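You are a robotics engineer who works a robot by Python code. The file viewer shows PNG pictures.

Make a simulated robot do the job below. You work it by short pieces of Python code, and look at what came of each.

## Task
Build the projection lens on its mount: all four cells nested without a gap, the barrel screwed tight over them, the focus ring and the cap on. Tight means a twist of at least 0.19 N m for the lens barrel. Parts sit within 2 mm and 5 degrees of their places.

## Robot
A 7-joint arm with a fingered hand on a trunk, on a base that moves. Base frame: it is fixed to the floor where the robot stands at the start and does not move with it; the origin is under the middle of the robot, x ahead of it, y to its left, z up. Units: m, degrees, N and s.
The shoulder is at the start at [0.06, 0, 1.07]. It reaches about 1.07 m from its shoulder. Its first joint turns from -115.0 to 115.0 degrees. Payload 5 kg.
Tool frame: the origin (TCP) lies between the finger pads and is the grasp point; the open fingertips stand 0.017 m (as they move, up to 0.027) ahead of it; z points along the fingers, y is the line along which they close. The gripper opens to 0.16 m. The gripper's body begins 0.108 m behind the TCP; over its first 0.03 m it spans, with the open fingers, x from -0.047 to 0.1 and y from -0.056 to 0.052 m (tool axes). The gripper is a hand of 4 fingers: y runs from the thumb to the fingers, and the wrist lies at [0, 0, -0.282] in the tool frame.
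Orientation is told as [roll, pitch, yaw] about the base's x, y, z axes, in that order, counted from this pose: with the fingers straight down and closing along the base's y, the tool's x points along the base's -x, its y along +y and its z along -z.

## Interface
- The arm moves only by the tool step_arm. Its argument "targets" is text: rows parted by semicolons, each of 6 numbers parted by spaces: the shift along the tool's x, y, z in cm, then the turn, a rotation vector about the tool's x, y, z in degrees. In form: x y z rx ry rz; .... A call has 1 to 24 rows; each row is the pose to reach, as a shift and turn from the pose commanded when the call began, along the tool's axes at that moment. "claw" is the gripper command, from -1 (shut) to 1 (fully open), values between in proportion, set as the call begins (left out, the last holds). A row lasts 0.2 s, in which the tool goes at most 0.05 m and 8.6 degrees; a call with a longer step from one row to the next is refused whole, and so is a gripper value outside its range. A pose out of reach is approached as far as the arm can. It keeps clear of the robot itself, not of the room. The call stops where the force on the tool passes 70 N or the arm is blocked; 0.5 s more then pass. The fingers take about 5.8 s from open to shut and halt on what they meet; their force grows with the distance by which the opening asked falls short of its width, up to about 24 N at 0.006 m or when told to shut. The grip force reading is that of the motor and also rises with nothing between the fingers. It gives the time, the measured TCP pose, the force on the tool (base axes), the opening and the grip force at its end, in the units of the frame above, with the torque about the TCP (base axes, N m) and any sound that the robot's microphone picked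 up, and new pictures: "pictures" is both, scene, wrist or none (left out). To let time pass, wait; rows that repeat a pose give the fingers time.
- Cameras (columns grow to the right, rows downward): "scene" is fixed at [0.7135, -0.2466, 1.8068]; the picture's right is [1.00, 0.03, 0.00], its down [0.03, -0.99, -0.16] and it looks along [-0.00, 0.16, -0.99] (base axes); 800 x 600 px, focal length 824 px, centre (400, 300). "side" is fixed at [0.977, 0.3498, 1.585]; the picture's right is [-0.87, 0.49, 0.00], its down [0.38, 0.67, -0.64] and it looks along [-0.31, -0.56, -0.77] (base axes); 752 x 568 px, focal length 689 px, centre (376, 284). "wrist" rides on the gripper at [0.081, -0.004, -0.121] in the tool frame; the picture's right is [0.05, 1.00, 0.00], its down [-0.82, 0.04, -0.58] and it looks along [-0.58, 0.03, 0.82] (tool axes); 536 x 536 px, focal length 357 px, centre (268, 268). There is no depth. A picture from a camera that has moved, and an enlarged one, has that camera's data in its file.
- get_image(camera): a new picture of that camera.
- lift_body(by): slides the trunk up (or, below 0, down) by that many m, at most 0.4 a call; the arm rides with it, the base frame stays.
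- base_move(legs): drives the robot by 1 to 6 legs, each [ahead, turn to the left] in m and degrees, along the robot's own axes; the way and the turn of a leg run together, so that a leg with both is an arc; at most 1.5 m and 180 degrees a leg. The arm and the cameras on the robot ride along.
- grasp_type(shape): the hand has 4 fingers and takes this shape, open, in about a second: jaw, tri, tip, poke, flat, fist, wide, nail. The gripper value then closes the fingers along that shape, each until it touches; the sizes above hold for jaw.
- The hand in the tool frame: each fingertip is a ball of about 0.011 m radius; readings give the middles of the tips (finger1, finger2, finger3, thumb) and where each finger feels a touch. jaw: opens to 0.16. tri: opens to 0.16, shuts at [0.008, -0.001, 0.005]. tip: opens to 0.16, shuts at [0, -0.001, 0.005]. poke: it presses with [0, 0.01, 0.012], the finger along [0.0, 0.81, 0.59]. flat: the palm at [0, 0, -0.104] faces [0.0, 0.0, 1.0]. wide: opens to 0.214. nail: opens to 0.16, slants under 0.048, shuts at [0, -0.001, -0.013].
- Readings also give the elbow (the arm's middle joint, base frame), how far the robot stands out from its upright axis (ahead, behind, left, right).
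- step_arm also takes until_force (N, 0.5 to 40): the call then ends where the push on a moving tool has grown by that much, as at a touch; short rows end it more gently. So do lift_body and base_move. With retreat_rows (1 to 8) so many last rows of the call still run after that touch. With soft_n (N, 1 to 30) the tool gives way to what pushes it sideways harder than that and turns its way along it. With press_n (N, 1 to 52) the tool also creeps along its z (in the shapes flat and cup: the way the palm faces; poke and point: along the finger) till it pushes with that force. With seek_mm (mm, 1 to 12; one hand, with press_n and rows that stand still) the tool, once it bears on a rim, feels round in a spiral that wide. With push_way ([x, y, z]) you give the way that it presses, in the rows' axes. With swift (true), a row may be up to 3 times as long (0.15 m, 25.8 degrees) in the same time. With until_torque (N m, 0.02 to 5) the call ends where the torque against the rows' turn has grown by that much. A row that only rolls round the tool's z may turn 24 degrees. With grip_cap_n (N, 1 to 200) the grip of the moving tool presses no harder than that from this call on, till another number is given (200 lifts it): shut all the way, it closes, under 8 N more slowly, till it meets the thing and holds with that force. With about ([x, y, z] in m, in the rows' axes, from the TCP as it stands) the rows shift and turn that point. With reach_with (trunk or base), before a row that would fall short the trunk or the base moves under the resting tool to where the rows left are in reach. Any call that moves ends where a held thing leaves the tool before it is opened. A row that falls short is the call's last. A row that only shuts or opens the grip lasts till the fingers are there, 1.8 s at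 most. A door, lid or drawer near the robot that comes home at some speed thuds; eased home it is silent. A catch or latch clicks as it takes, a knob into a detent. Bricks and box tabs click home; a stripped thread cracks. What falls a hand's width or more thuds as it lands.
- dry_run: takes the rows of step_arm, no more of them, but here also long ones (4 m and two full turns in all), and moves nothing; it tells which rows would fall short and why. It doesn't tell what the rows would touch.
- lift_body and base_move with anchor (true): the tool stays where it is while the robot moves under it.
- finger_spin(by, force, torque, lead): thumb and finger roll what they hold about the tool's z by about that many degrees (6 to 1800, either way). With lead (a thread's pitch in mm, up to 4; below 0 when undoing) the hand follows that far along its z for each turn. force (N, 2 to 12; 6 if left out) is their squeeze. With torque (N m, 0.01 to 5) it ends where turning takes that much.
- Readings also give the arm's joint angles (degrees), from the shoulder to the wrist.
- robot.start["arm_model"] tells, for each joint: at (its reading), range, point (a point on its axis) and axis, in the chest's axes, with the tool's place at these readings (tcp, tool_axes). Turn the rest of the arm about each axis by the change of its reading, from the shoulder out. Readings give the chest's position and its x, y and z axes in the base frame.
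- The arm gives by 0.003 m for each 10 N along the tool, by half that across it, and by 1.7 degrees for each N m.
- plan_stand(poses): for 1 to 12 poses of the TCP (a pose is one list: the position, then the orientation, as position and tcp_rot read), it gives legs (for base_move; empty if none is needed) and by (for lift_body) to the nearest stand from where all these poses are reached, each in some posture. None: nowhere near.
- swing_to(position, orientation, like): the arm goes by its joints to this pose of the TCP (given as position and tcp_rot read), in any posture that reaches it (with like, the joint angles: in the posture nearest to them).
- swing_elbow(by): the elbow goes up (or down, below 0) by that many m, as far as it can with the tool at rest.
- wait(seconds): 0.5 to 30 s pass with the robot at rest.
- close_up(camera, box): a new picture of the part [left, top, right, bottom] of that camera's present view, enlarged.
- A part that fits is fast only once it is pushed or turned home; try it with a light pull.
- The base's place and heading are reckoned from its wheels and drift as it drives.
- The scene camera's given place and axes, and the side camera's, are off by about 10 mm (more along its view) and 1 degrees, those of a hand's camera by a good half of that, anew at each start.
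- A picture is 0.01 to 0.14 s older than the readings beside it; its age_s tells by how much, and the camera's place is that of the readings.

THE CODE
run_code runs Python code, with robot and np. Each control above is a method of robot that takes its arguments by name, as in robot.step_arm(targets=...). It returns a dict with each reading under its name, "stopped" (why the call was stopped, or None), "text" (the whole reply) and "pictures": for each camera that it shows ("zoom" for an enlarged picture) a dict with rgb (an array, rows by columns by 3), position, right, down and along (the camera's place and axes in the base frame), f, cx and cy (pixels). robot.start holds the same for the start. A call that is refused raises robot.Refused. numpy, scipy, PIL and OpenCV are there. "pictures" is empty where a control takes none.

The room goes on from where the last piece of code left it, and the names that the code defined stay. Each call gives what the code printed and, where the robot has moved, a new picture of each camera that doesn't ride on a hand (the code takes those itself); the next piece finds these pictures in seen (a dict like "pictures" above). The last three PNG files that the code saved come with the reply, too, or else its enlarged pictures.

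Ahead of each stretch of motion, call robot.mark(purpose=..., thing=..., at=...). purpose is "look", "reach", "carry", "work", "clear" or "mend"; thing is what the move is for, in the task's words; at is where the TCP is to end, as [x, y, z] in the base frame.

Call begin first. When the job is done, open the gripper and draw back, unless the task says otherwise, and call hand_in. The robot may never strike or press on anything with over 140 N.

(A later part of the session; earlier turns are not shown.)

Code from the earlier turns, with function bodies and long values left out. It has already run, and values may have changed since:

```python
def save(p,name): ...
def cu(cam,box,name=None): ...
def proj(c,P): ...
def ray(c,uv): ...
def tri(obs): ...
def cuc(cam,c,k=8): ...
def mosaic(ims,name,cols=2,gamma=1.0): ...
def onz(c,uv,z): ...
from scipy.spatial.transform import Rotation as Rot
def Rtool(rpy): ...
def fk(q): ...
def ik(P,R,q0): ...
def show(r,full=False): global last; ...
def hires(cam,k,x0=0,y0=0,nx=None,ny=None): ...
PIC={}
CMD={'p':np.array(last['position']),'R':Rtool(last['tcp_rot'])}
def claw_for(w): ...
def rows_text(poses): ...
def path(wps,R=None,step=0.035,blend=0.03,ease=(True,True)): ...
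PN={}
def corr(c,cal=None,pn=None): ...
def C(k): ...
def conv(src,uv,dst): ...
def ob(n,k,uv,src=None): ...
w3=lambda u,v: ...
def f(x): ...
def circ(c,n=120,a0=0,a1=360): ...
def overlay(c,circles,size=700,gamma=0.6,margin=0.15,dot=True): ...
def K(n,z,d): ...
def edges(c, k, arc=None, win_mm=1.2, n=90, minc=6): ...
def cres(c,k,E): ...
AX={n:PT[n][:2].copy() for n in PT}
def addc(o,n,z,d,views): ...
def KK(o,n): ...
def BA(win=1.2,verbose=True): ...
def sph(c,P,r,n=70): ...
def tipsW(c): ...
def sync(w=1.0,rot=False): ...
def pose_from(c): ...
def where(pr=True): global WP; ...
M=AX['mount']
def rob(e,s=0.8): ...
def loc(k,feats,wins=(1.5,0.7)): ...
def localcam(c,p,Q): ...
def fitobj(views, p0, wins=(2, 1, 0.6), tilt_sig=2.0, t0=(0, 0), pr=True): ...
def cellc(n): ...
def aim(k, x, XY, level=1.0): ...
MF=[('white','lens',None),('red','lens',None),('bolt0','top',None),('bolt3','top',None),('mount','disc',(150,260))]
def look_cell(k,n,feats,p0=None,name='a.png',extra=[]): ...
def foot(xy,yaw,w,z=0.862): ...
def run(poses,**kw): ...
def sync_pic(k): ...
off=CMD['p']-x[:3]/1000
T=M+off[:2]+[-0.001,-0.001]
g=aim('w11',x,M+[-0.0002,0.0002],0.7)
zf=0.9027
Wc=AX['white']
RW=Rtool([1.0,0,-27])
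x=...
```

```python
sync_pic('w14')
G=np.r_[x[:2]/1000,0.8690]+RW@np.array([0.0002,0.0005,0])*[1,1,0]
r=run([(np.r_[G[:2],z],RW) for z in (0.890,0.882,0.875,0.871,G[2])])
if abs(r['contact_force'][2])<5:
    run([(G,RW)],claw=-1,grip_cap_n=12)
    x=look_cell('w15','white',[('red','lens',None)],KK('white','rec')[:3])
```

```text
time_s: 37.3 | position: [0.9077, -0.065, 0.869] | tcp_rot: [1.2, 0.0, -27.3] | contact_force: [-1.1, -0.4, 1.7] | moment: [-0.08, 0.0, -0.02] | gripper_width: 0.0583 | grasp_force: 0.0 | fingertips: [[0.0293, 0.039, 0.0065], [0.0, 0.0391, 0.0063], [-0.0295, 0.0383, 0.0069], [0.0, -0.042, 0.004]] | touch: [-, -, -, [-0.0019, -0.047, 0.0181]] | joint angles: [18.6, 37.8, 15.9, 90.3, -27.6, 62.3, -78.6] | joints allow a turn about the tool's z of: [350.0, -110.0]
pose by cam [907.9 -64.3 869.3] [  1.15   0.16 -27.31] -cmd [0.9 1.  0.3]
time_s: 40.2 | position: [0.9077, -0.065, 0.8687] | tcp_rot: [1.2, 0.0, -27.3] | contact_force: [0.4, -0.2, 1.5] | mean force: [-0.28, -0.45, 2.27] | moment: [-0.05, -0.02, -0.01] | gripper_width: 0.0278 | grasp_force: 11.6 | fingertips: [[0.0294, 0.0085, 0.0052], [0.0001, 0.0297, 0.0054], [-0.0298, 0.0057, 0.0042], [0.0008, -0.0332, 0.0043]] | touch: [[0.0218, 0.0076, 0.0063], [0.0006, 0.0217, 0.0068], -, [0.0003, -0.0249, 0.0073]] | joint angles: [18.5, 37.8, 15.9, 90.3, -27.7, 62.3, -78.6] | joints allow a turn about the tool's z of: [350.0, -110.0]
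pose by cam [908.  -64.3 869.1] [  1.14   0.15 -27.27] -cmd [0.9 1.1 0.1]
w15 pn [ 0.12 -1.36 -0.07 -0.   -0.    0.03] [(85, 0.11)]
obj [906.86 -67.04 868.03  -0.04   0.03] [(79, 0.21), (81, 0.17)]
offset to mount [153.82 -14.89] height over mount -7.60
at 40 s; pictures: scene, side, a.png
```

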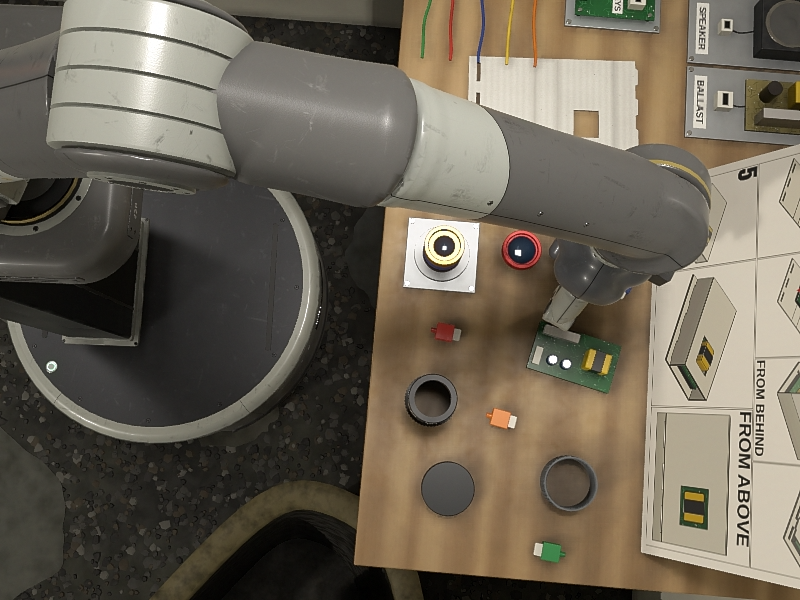

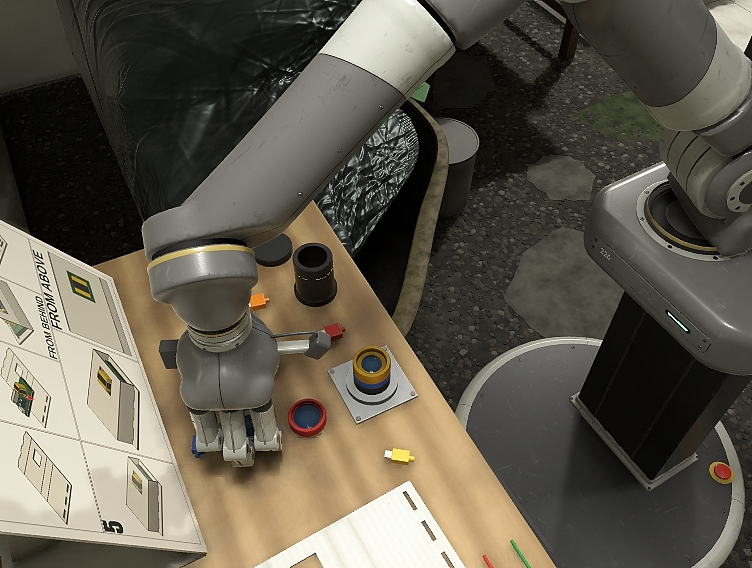

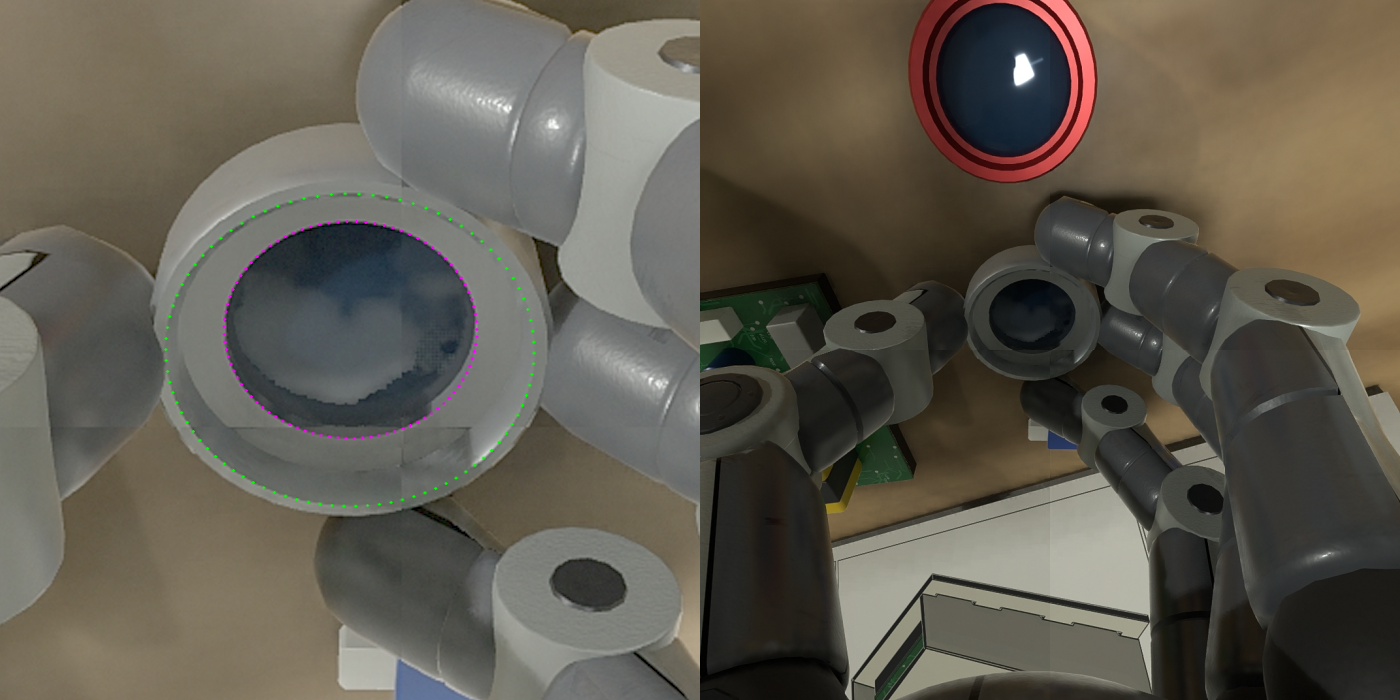

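```python
sync_pic('w15')
def Rz(a): return Rot.from_euler('z',a,degrees=True).as_matrix()
off=Rz(27)@(CMD['p']-x[:3]/1000)
robot.mark(purpose='carry',thing='white lens cell',at=[float(M[0]),float(M[1]),0.917])
T=M+off[:2]+[0.0005,0]
run(path([[*CMD['p'][:2],0.945],[*T,0.96],[*T,0.935]],Rz(27)@CMD['R'],step=0.03,blend=0.025))
MF=[('red','lens',None),('c1','top',None),('c2','top',None),('bolt0','top',None),('bolt3','top',None),('mount','disc',(150,260))]
MF=[m for m in MF if m[0] not in ('c1','c2')]
x=look_cell('w16','white',MF,pose_from(WP)[0]-off)
```

```text
time_s: 42.7 | position: [0.7518, -0.048, 0.9333] | tcp_rot: [0.8, 0.2, -0.4] | contact_force: [0.6, 0.2, -0.3] | moment: [0.02, -0.03, 0.02] | gripper_width: 0.0274 | grasp_force: 12.2 | fingertips: [[0.0306, 0.01, 0.0059], [-0.0004, 0.0296, 0.0074], [-0.0296, 0.0028, 0.0042], [0.0008, -0.0332, 0.0043]] | touch: [[0.0226, 0.0073, 0.0073], [-0.0004, 0.0214, 0.0063], [-0.0205, 0.0029, 0.0063], [0.0004, -0.0228, 0.0065]] | joint angles: [28.3, 13.3, 23.4, 117.9, -21.6, 58.7, -106.7] | joints allow a turn about the tool's z of: [290.0, -70.0]
pose by cam [752.9 -49.1 935.1] [ 0.78  0.19 -0.23] -cmd [-1.1  1.3  0.1]
w16 pn [-0.65 -0.    0.2   0.    0.01  0.01] [(51, 0.88), (90, 0.14), (75, 0.47), (22, 0.96)]
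obj [751.89 -50.55 934.    -0.88   0.3 ] [(82, 0.16), (78, 0.14)]
offset to mount [-1.14  1.6 ] height over mount 58.37
at 43 s; pictures: scene, side, a.png
```

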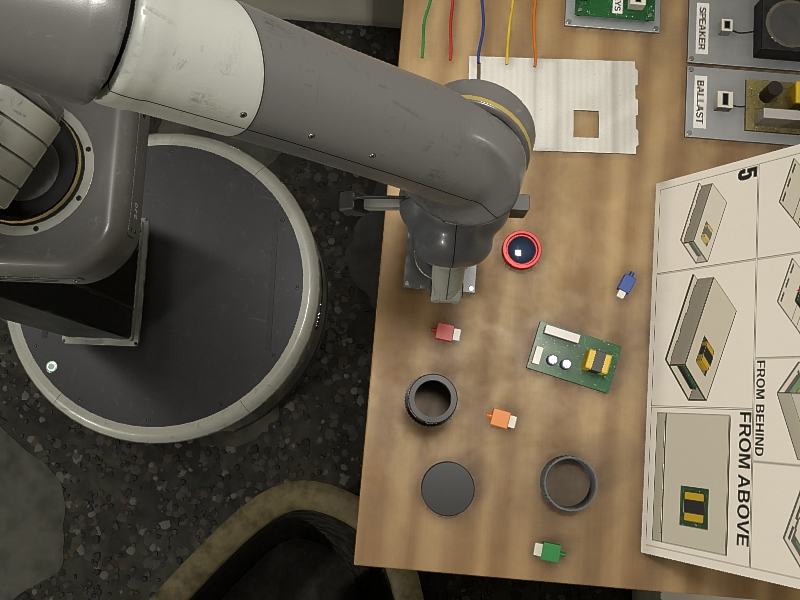

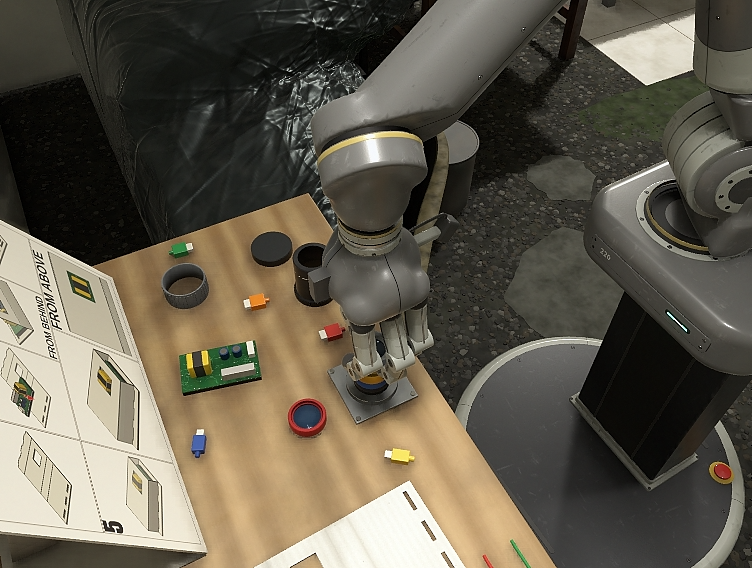

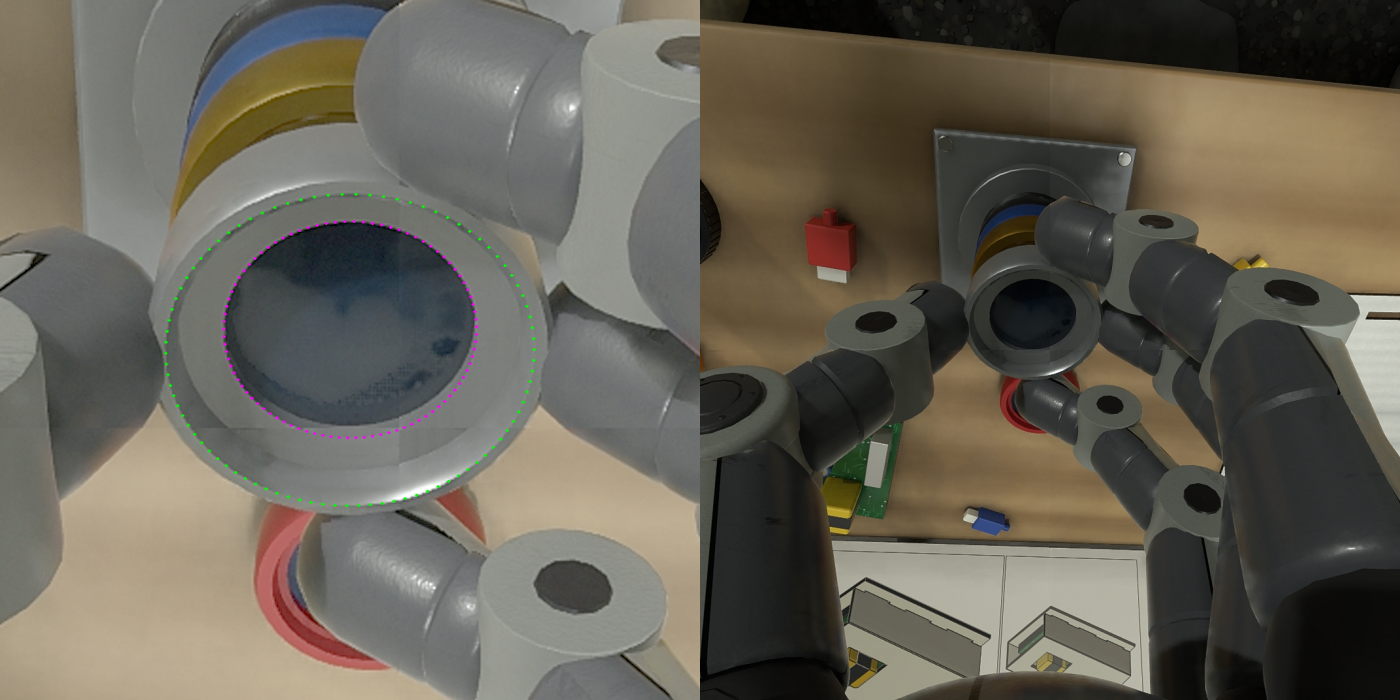

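```python
sync_pic('w16')
MF=MF[1:]
g=aim('w16',x,M+[-0.0003,-0.0001],0.8)
zf=0.9161
run([g(zf+d/1000) for d in (14.5,11,8,6,4.5,3,2,1,0,-1,-2,-3)],until_force=4)
x=look_cell('w17','white',MF,np.r_[M,zf])
if abs(x[2]/1000-zf)<0.001 and np.hypot(x[3],x[4])<1.5:
    robot.mark(purpose='clear',thing='white lens cell',at=[float(M[0]),float(M[1]),0.955])
    run([(CMD['p'],CMD['R'])],claw=claw_for(0.057))
    x=look_cell('w18','white',MF+[('red','lens',None)],np.r_[M,zf],'a.png')
```

```text
time_s: 45.5 | position: [0.7552, -0.0514, 0.9172] | tcp_rot: [1.5, -0.1, -0.3] | contact_force: [0.0, -0.1, 0.8] | moment: [0.0, -0.01, 0.0] | gripper_width: 0.0274 | grasp_force: 11.9 | fingertips: [[0.0306, 0.01, 0.0059], [-0.0004, 0.0296, 0.0074], [-0.0297, 0.0038, 0.0039], [0.0008, -0.0332, 0.0043]] | touch: [[0.0219, 0.0068, 0.0056], [0.0, 0.0222, 0.0071], [-0.0212, 0.001, 0.0066], [-0.0004, -0.0224, 0.0057]] | joint angles: [28.7, 15.2, 23.1, 118.6, -20.5, 55.5, -106.5] | joints allow a turn about the tool's z of: [360.0, -70.0] | stopped in row 12: the force on the tool changed by as much as was asked; the commanded pose now lies on the row's line, as far along as the tool got
pose by cam [754.5 -51.3 916.6] [ 1.7  -0.08 -0.38] -cmd [ 1.4 -0.5  2.2]
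w17 pn [-0.29 -0.26  0.24 -0.    0.    0.01] [(85, 0.75), (81, 0.51), (26, 0.59)]
obj [753.77 -53.03 915.79   0.2   -0.32] [(83, 0.18), (81, 0.14)]
offset to mount [ 0.73 -0.88] height over mount 40.16
time_s: 46.9 | position: [0.7553, -0.0514, 0.9168] | tcp_rot: [1.5, -0.1, -0.3] | contact_force: [0.1, 0.4, -0.4] | mean force: [-0.21, 0.01, 0.81] | moment: [-0.01, -0.02, -0.01] | gripper_width: 0.0587 | grasp_force: 0.1 | fingertips: [[0.0299, 0.0408, 0.0068], [0.0, 0.0395, 0.0061], [-0.0301, 0.0381, 0.0061], [-0.0001, -0.0425, 0.0039]] | joint angles: [28.7, 15.2, 23.1, 118.6, -20.5, 55.5, -106.5] | joints allow a turn about the tool's z of: [360.0, -70.0]
pose by cam [754.6 -51.4 916.1] [ 1.69 -0.08 -0.38] -cmd [ 0.1 -0.  -0.5]
w18 pn [-0.34 -0.24  0.22 -0.   -0.05  0.04] [(79, 0.65), (78, 0.43), (27, 0.45), (90, 0.17)]
obj [754.1  -52.35 915.67   0.02  -0.47] [(84, 0.17), (85, 0.17)]
offset to mount [ 1.06 -0.2 ] height over mount 40.04
at 47 s; pictures: scene, side, a.png
```

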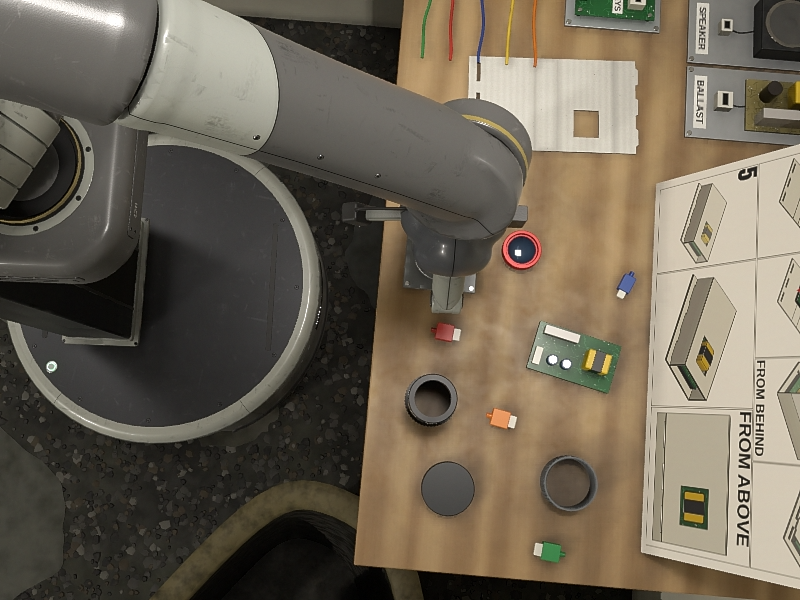

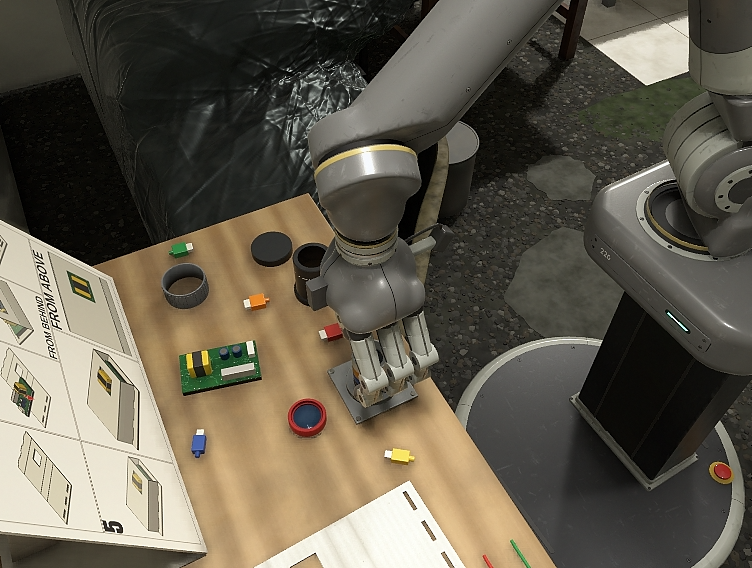

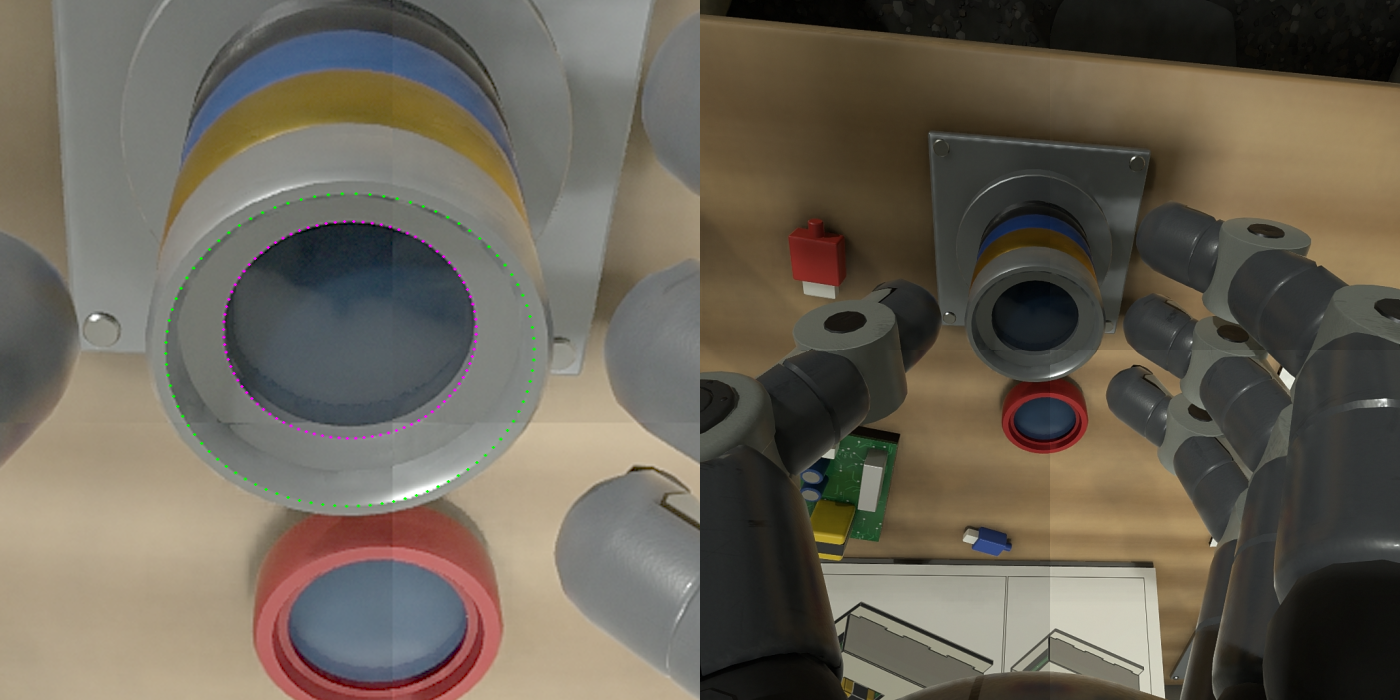

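```python
sync_pic('w18')
Rc=AX['red'];RR=Rtool([1.0,0,0])
robot.mark(purpose='reach',thing='red lens cell',at=[float(Rc[0]),float(Rc[1]),0.8685])
run(path([[*CMD['p'][:2],0.953],[Rc[0],Rc[1]+.0005,0.95],[Rc[0],Rc[1]+.0005,0.893]],RR,step=0.03,blend=0.02))
x=look_cell('w19','red',[('red','lens',None),('bolt1','top',None),('bolt2','top',None)],KK('red','rec')[:3])
```

```text
time_s: 49.0 | position: [0.8436, -0.0452, 0.8919] | tcp_rot: [1.0, -0.1, 0.1] | contact_force: [0.6, 0.0, 1.2] | moment: [0.0, -0.02, -0.03] | gripper_width: 0.0584 | grasp_force: 0.1 | fingertips: [[0.0302, 0.0384, 0.0072], [-0.0001, 0.0382, 0.0061], [-0.0296, 0.0391, 0.0059], [-0.0001, -0.0425, 0.0039]] | joint angles: [22.8, 28.5, 21.4, 103.3, -27.4, 59.0, -102.0] | joints allow a turn about the tool's z of: [360.0, -90.0]
pose by cam [843.8 -44.9 892.2] [ 1.09 -0.06  0.09] -cmd [-0.3 -0.8 -0.8]
w19 pn [-0.69 -0.2  -1.06  0.   -0.02 -0.01] [(89, 0.17), (90, 0.19), (68, 0.8)]
obj [844.13 -44.57 866.71   0.03  -0.26] [(89, 0.06), (89, 0.02)]
offset to mount [91.09  7.58] height over mount -8.92
at 49 s; pictures: scene, side, a.png
```

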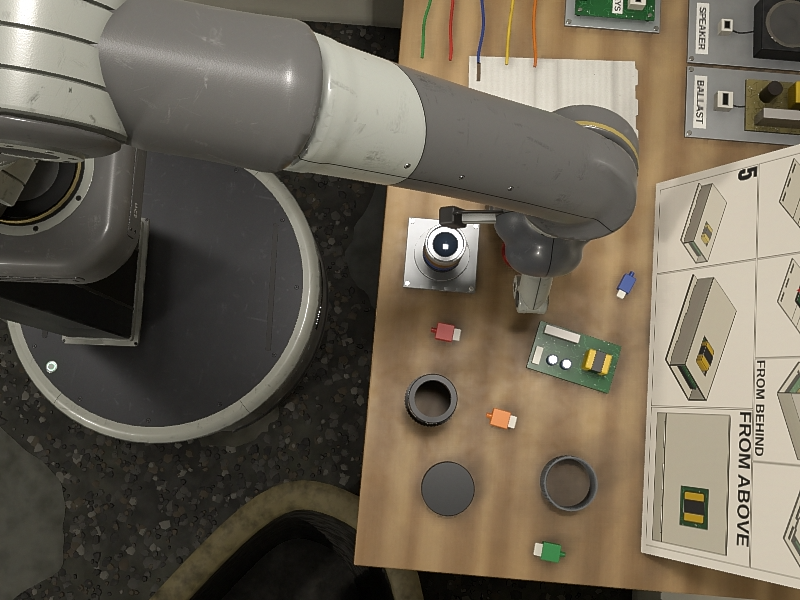

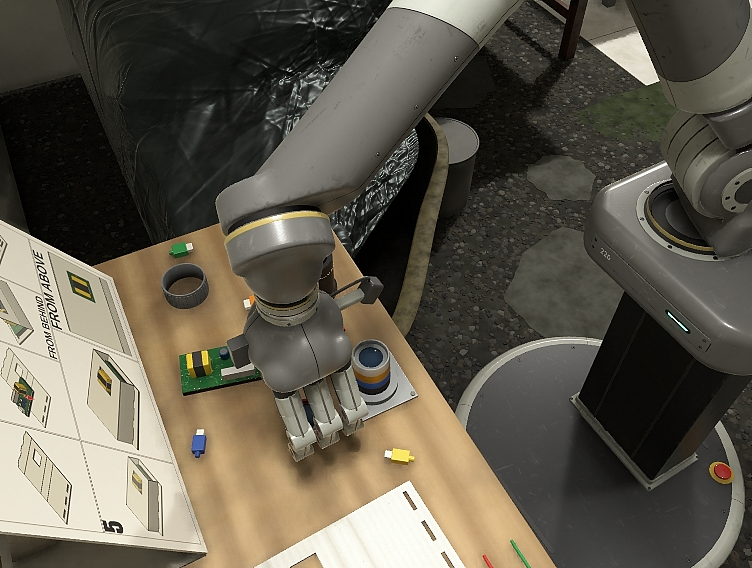

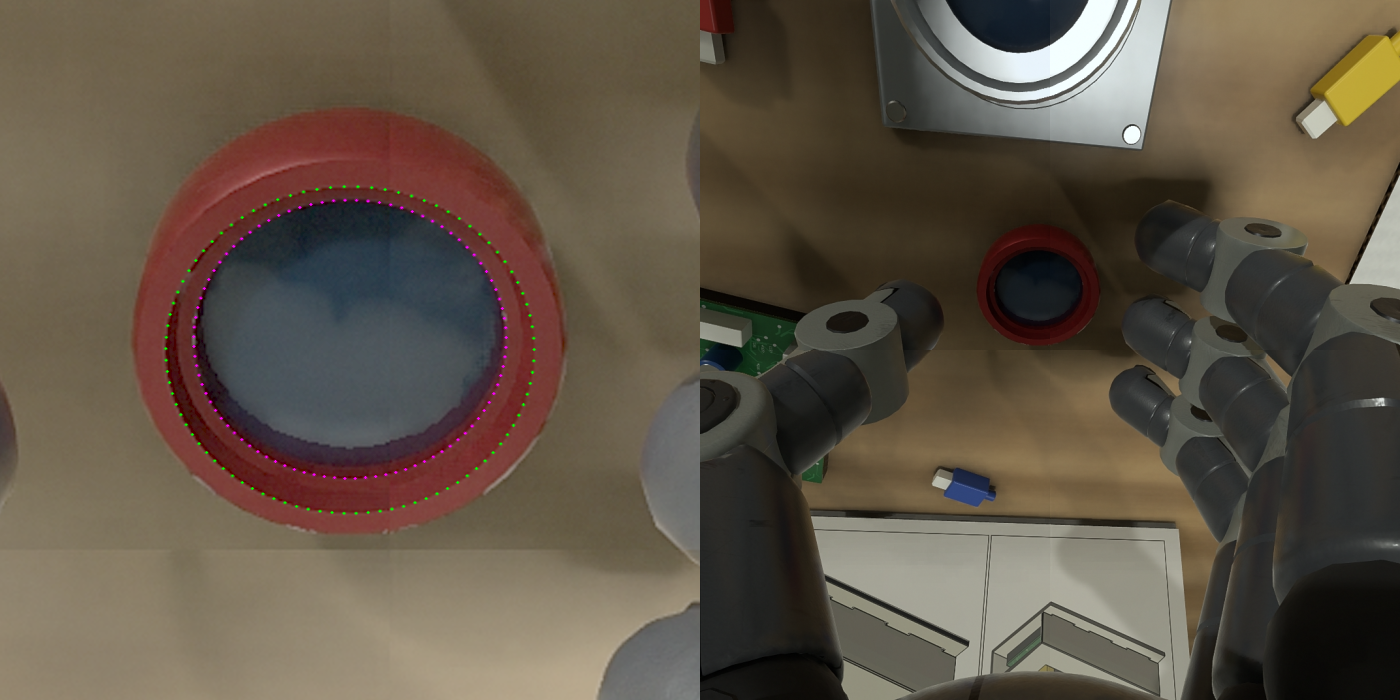

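```python
sync_pic('w19')
G=np.r_[x[:2]/1000+[-0.0004,0.0005],0.8684]
r=run([(np.r_[G[:2],z],RR) for z in (0.886,0.879,0.873,0.870,G[2])])
if abs(r['contact_force'][2])<7:
    run([(G,RR)],claw=-1,grip_cap_n=10)
    x=look_cell('w20','red',[('bolt1','top',None),('bolt2','top',None)],KK('red','rec')[:3])
```

```text
time_s: 50.1 | position: [0.8428, -0.044, 0.8698] | tcp_rot: [1.0, -0.1, 0.0] | contact_force: [0.2, 0.1, -0.5] | moment: [0.0, 0.01, 0.0] | gripper_width: 0.0584 | grasp_force: 0.1 | fingertips: [[0.0302, 0.0384, 0.0072], [-0.0001, 0.0382, 0.0061], [-0.0296, 0.0391, 0.0059], [-0.0001, -0.0425, 0.0039]] | joint angles: [22.2, 30.3, 20.9, 104.0, -27.4, 56.1, -100.3] | joints allow a turn about the tool's z of: [360.0, -90.0]
pose by cam [844.4 -43.9 869.7] [ 1.21 -0.03  0.22] -cmd [0.7 0.1 1.3]
time_s: 52.7 | position: [0.8428, -0.0441, 0.8695] | tcp_rot: [1.0, -0.1, 0.1] | contact_force: [0.0, 0.2, 1.0] | mean force: [-0.08, 0.08, 0.04] | moment: [0.02, 0.03, 0.0] | gripper_width: 0.0277 | grasp_force: 7.5 | fingertips: [[0.0299, 0.0067, 0.0062], [0.0002, 0.031, 0.0061], [-0.0305, 0.0098, 0.0064], [-0.0002, -0.0337, 0.0046]] | touch: [[0.0208, 0.0025, 0.0055], [-0.0008, 0.0218, 0.006], [-0.0216, 0.0071, 0.0061], [0.0001, -0.0221, 0.0035]] | joint angles: [22.3, 30.3, 20.9, 104.0, -27.4, 56.0, -100.3] | joints allow a turn about the tool's z of: [360.0, -90.0]
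pose by cam [844.4 -44.  869.4] [ 1.21 -0.06  0.23] -cmd [0.7 0.  1. ]
w20 pn [-0.55  0.51  0.57  0.01  0.01 -0.08] [(90, 0.19), (77, 0.65)]
obj [845.32 -45.67 866.31   0.11  -0.22] [(82, 0.09), (90, 0.03)]
offset to mount [92.28  6.48] height over mount -9.32
at 53 s; pictures: scene, side, a.png
```

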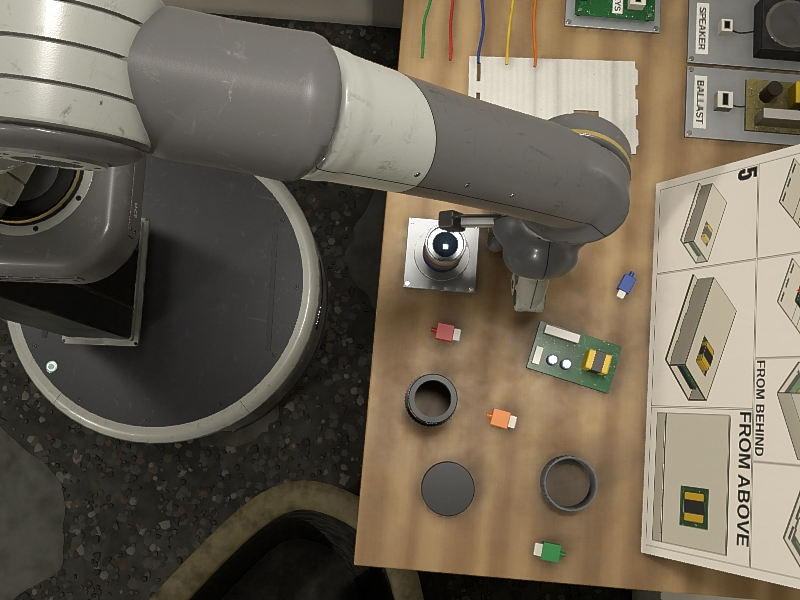

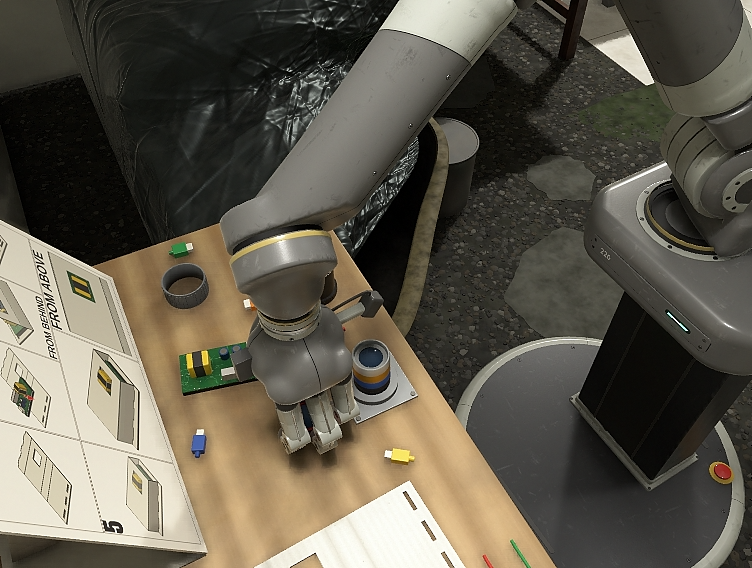

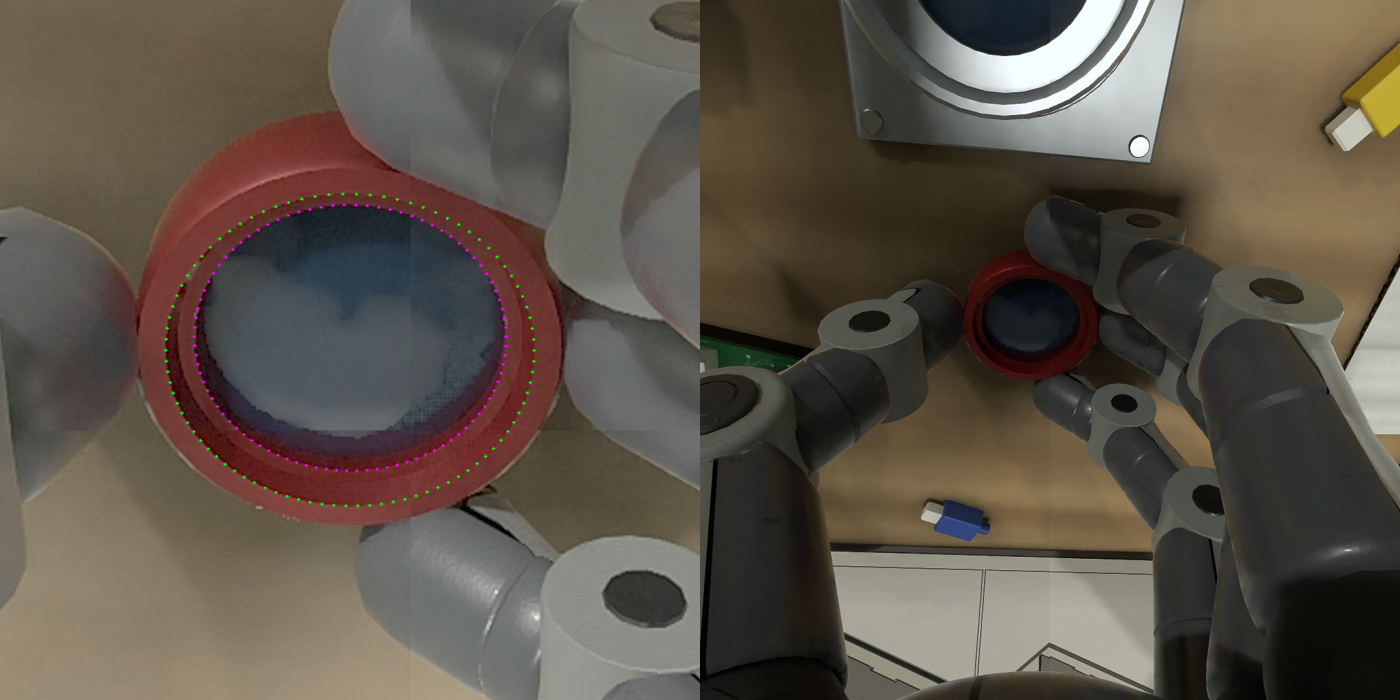

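```python
P0=CMD['p'].copy()
run([(P0-[0,0,d/1000],RR) for d in (0.7,1.6,2.6)],grip_cap_n=2)
x=look_cell('w21','red',[('bolt1','top',None),('bolt2','top',None)],x[:3]/1000)
print('top below tcp',(pose_from(PIC['w21'])[0][2]*1000+PN['w21'][2]-x[2]))
```

```text
time_s: 53.8 | position: [0.8443, -0.0437, 0.8692] | tcp_rot: [1.0, -0.2, 0.3] | contact_force: [-0.6, -0.6, 3.0] | moment: [-0.01, -0.02, -0.01] | gripper_width: 0.0271 | grasp_force: 1.7 | fingertips: [[0.0299, 0.0052, 0.0055], [0.0002, 0.031, 0.0061], [-0.0305, 0.0098, 0.0064], [-0.0002, -0.0337, 0.0046]] | touch: [[0.0213, 0.0033, 0.0061], [-0.0005, 0.0221, 0.0064], [-0.0216, 0.007, 0.0056], [0.0023, -0.0252, 0.0078]] | joint angles: [22.2, 30.4, 20.8, 104.0, -27.5, 55.8, -100.1] | joints allow a turn about the tool's z of: [360.0, -90.0]
pose by cam [844.4 -42.3 868.4] [ 1.09 -0.08  0.17] -cmd [0.6 1.8 2.6]
w21 pn [ 0.13 -1.   -0.71 -0.02 -0.01  0.1 ] [(90, 0.08), (48, 1.32)]
obj [845.92 -44.41 864.97   0.04  -0.05] [(81, 0.12), (90, 0.07)]
offset to mount [92.88  7.74] height over mount -10.66
top below tcp 2.7475148970075907
at 54 s; pictures: scene, side, a.png
```

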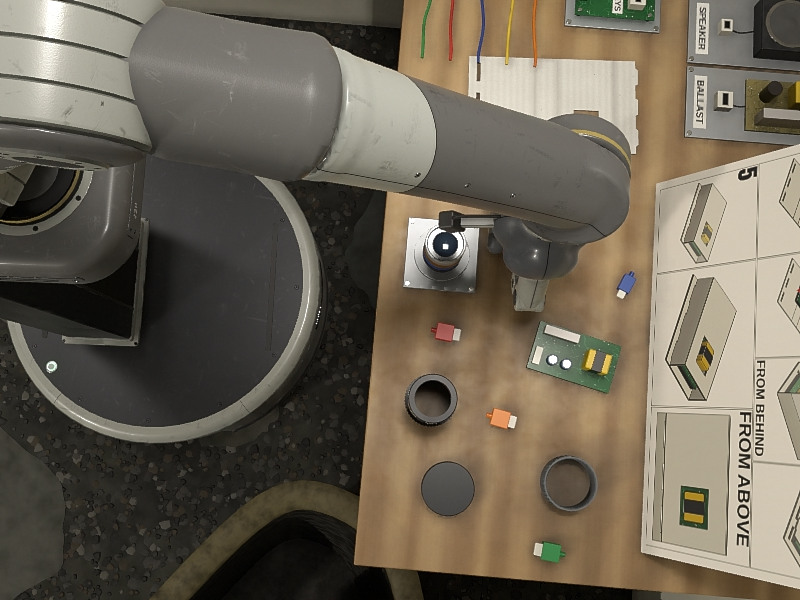

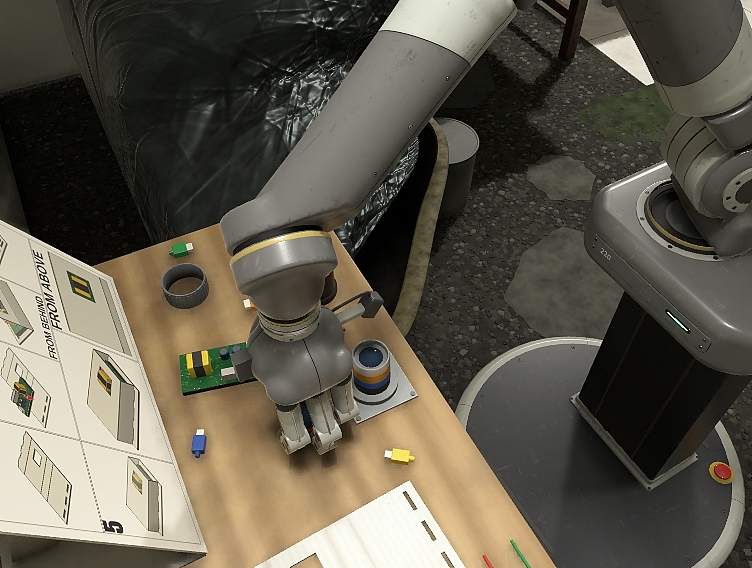

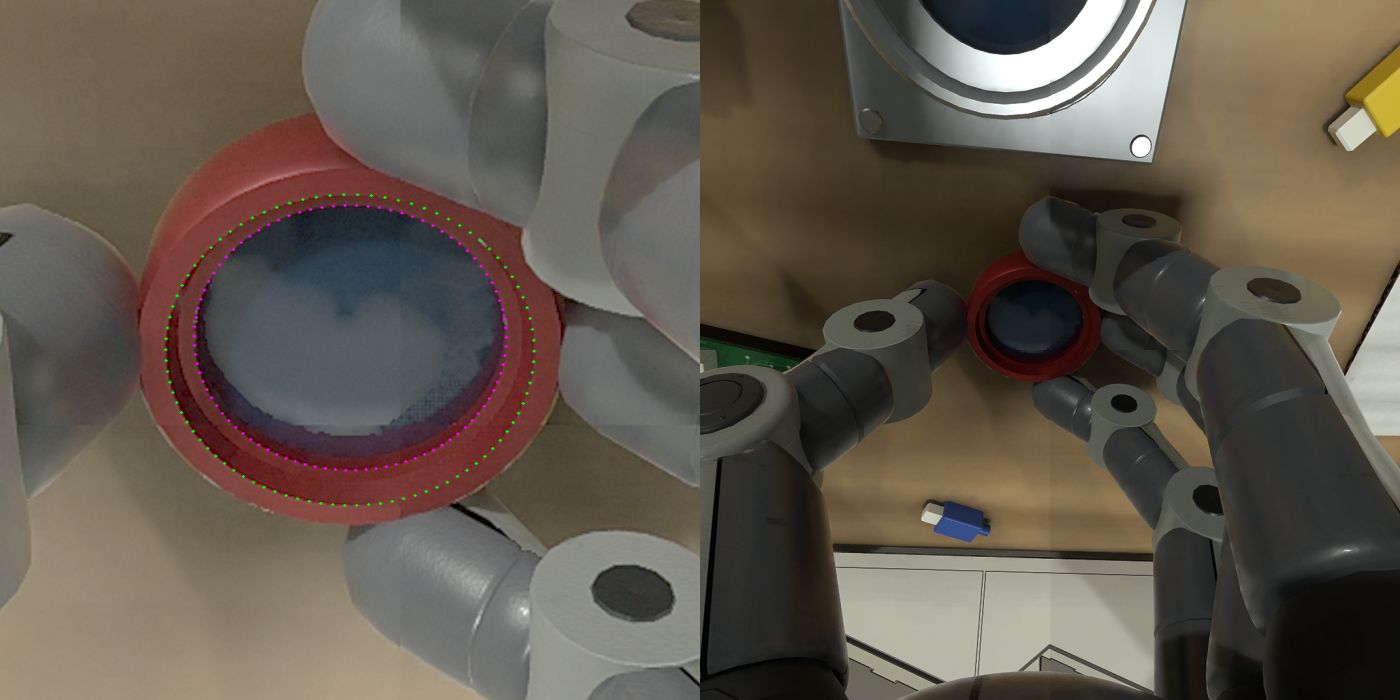

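```python
off=pose_from(PIC['w21'])[0]+PN['w21'][:3]/1000-x[:3]/1000
robot.mark(purpose='carry',thing='red lens cell',at=[float(M[0]),float(M[1]),0.9305])
T=M+off[:2]+[0.0003,-0.001]
P0=CMD['p'].copy()
run([(P0+[0,0,0.0007],RR),(P0+[0,0,0.002],RR)]+path([[*P0[:2],0.96],[*T,0.965],[*T,0.946]],None,step=0.03,blend=0.02),grip_cap_n=8)
x=look_cell('w22','red',MF,pose_from(WP)[0]-off)
print('top below tcp',(pose_from(PIC['w22'])[0][2]*1000+PN['w22'][2]-x[2]))
```

```text
time_s: 56.5 | position: [0.7523, -0.0517, 0.9483] | tcp_rot: [1.2, -0.1, 0.1] | contact_force: [0.8, 0.4, -0.9] | moment: [0.0, 0.0, 0.03] | gripper_width: 0.0246 | grasp_force: 6.0 | fingertips: [[0.0299, 0.0037, 0.0056], [-0.0002, 0.0314, 0.0069], [-0.0305, 0.0098, 0.0064], [0.0001, -0.0337, 0.0043]] | touch: [[0.022, 0.0017, 0.0054], [-0.0011, 0.0218, 0.0062], [-0.0225, 0.0053, 0.0068], [0.0011, -0.0233, 0.0037]] | joint angles: [28.5, 12.0, 22.8, 117.1, -20.8, 60.7, -109.5] | joints allow a turn about the tool's z of: [290.0, -90.0]
pose by cam [754.3 -51.8 948.2] [ 1.23 -0.1   0.21] -cmd [2.4 0.2 2.2]
w22 pn [-0.42  0.02 -0.26  0.01  0.   -0.06] [(90, 0.15), (74, 0.47), (27, 0.65)]
obj [755.32 -52.99 945.02   0.23   0.08] [(78, 0.15), (90, 0.06)]
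offset to mount [ 2.28 -0.84] height over mount 69.39
top below tcp 2.880020219400194
at 56 s; pictures: scene, side, a.png
```

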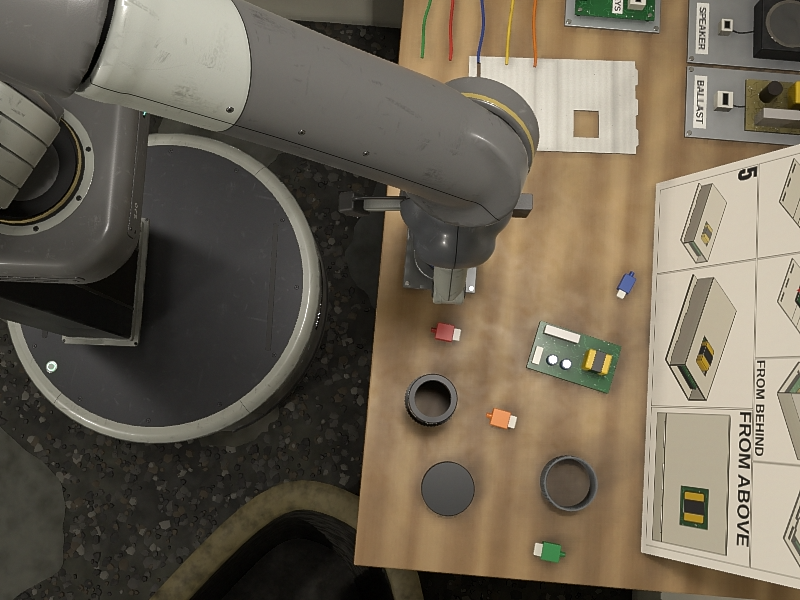

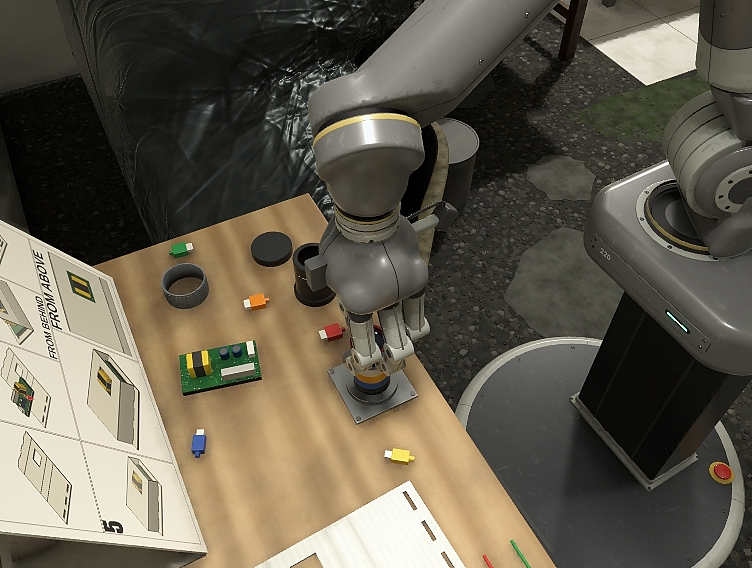

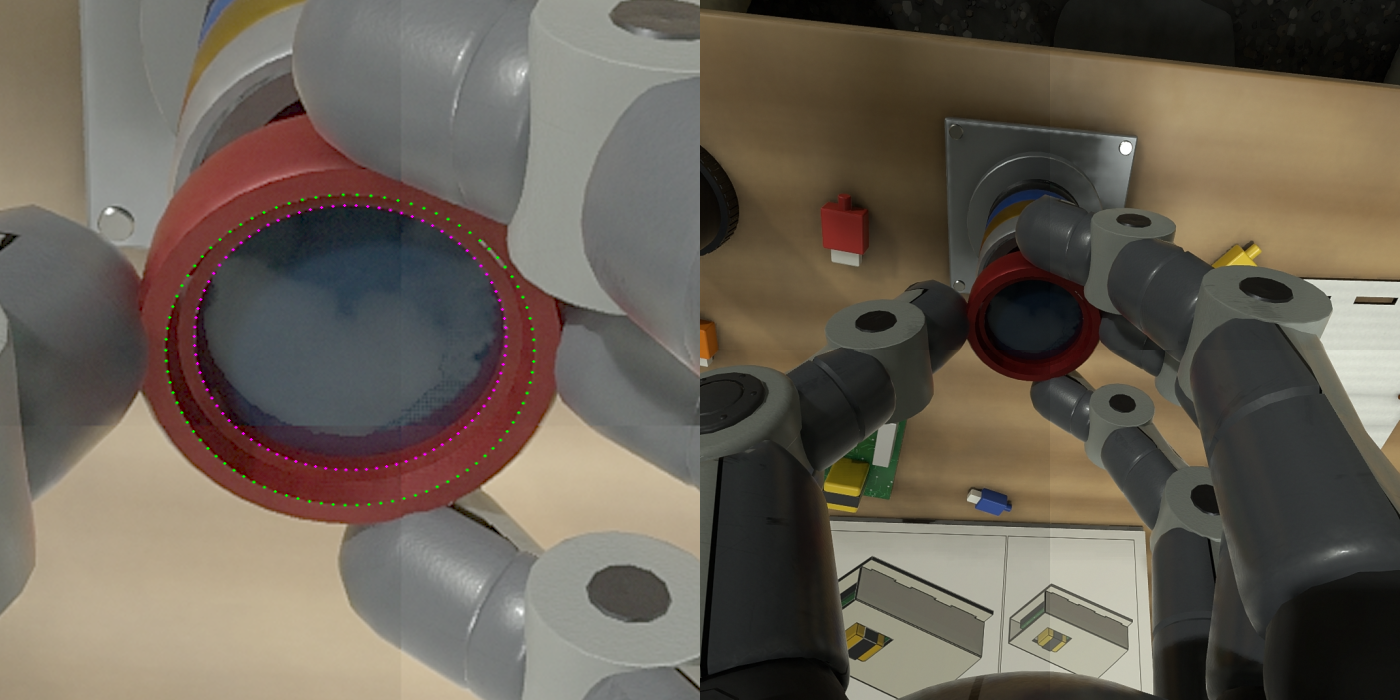

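```python
sync_pic('w22')
g=aim('w22',x,M+[-0.0002,-0.0002],0.5)
zf=0.9277
run([g(zf+d/1000) for d in (14,10.5,8,6,4.5,3,2,1,0,-1,-2,-3)],until_force=4)
x=look_cell('w23','red',MF,np.r_[M,zf])
if abs(x[2]/1000-zf)<0.001 and np.hypot(x[3],x[4])<1.5:
    robot.mark(purpose='clear',thing='red lens cell',at=[float(M[0]),float(M[1]),0.97])
    run([(CMD['p'],CMD['R'])],claw=claw_for(0.066))
    x=look_cell('w24','red',MF,np.r_[M,zf],'a.png')
```

```text
time_s: 58.8 | position: [0.7492, -0.0525, 0.9344] | tcp_rot: [0.6, -0.1, 0.0] | contact_force: [-0.2, 0.2, -0.1] | moment: [0.02, 0.0, 0.02] | gripper_width: 0.0255 | grasp_force: 7.8 | fingertips: [[0.0299, 0.0037, 0.0056], [0.0, 0.031, 0.0066], [-0.0305, 0.0098, 0.0064], [0.0001, -0.0337, 0.0043]] | touch: [[0.0215, 0.0024, 0.0066], [-0.0011, 0.0216, 0.0062], [-0.0225, 0.0059, 0.0062], [0.0008, -0.0222, 0.0036]] | joint angles: [27.9, 12.8, 22.6, 118.4, -21.1, 58.2, -107.6] | joints allow a turn about the tool's z of: [290.0, -70.0] | stopped in row 9: the force on the tool changed by as much as was asked; the commanded pose now lies on the row's line, as far along as the tool got
pose by cam [751.9 -50.7 934.9] [ 0.61 -0.14  0.2 ] -cmd [0.5 0.4 7.3]
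w23 pn [-0.4  -0.43 -0.31 -0.01  0.01 -0.01] [(45, 1.16), (61, 0.97), (13, 1.36)]
obj [752.91 -52.47 925.21   0.51   0.11] [(64, 1.07), (69, 0.45)]
offset to mount [-0.13 -0.32] height over mount 49.58
at 59 s; pictures: scene, side, a.png
```

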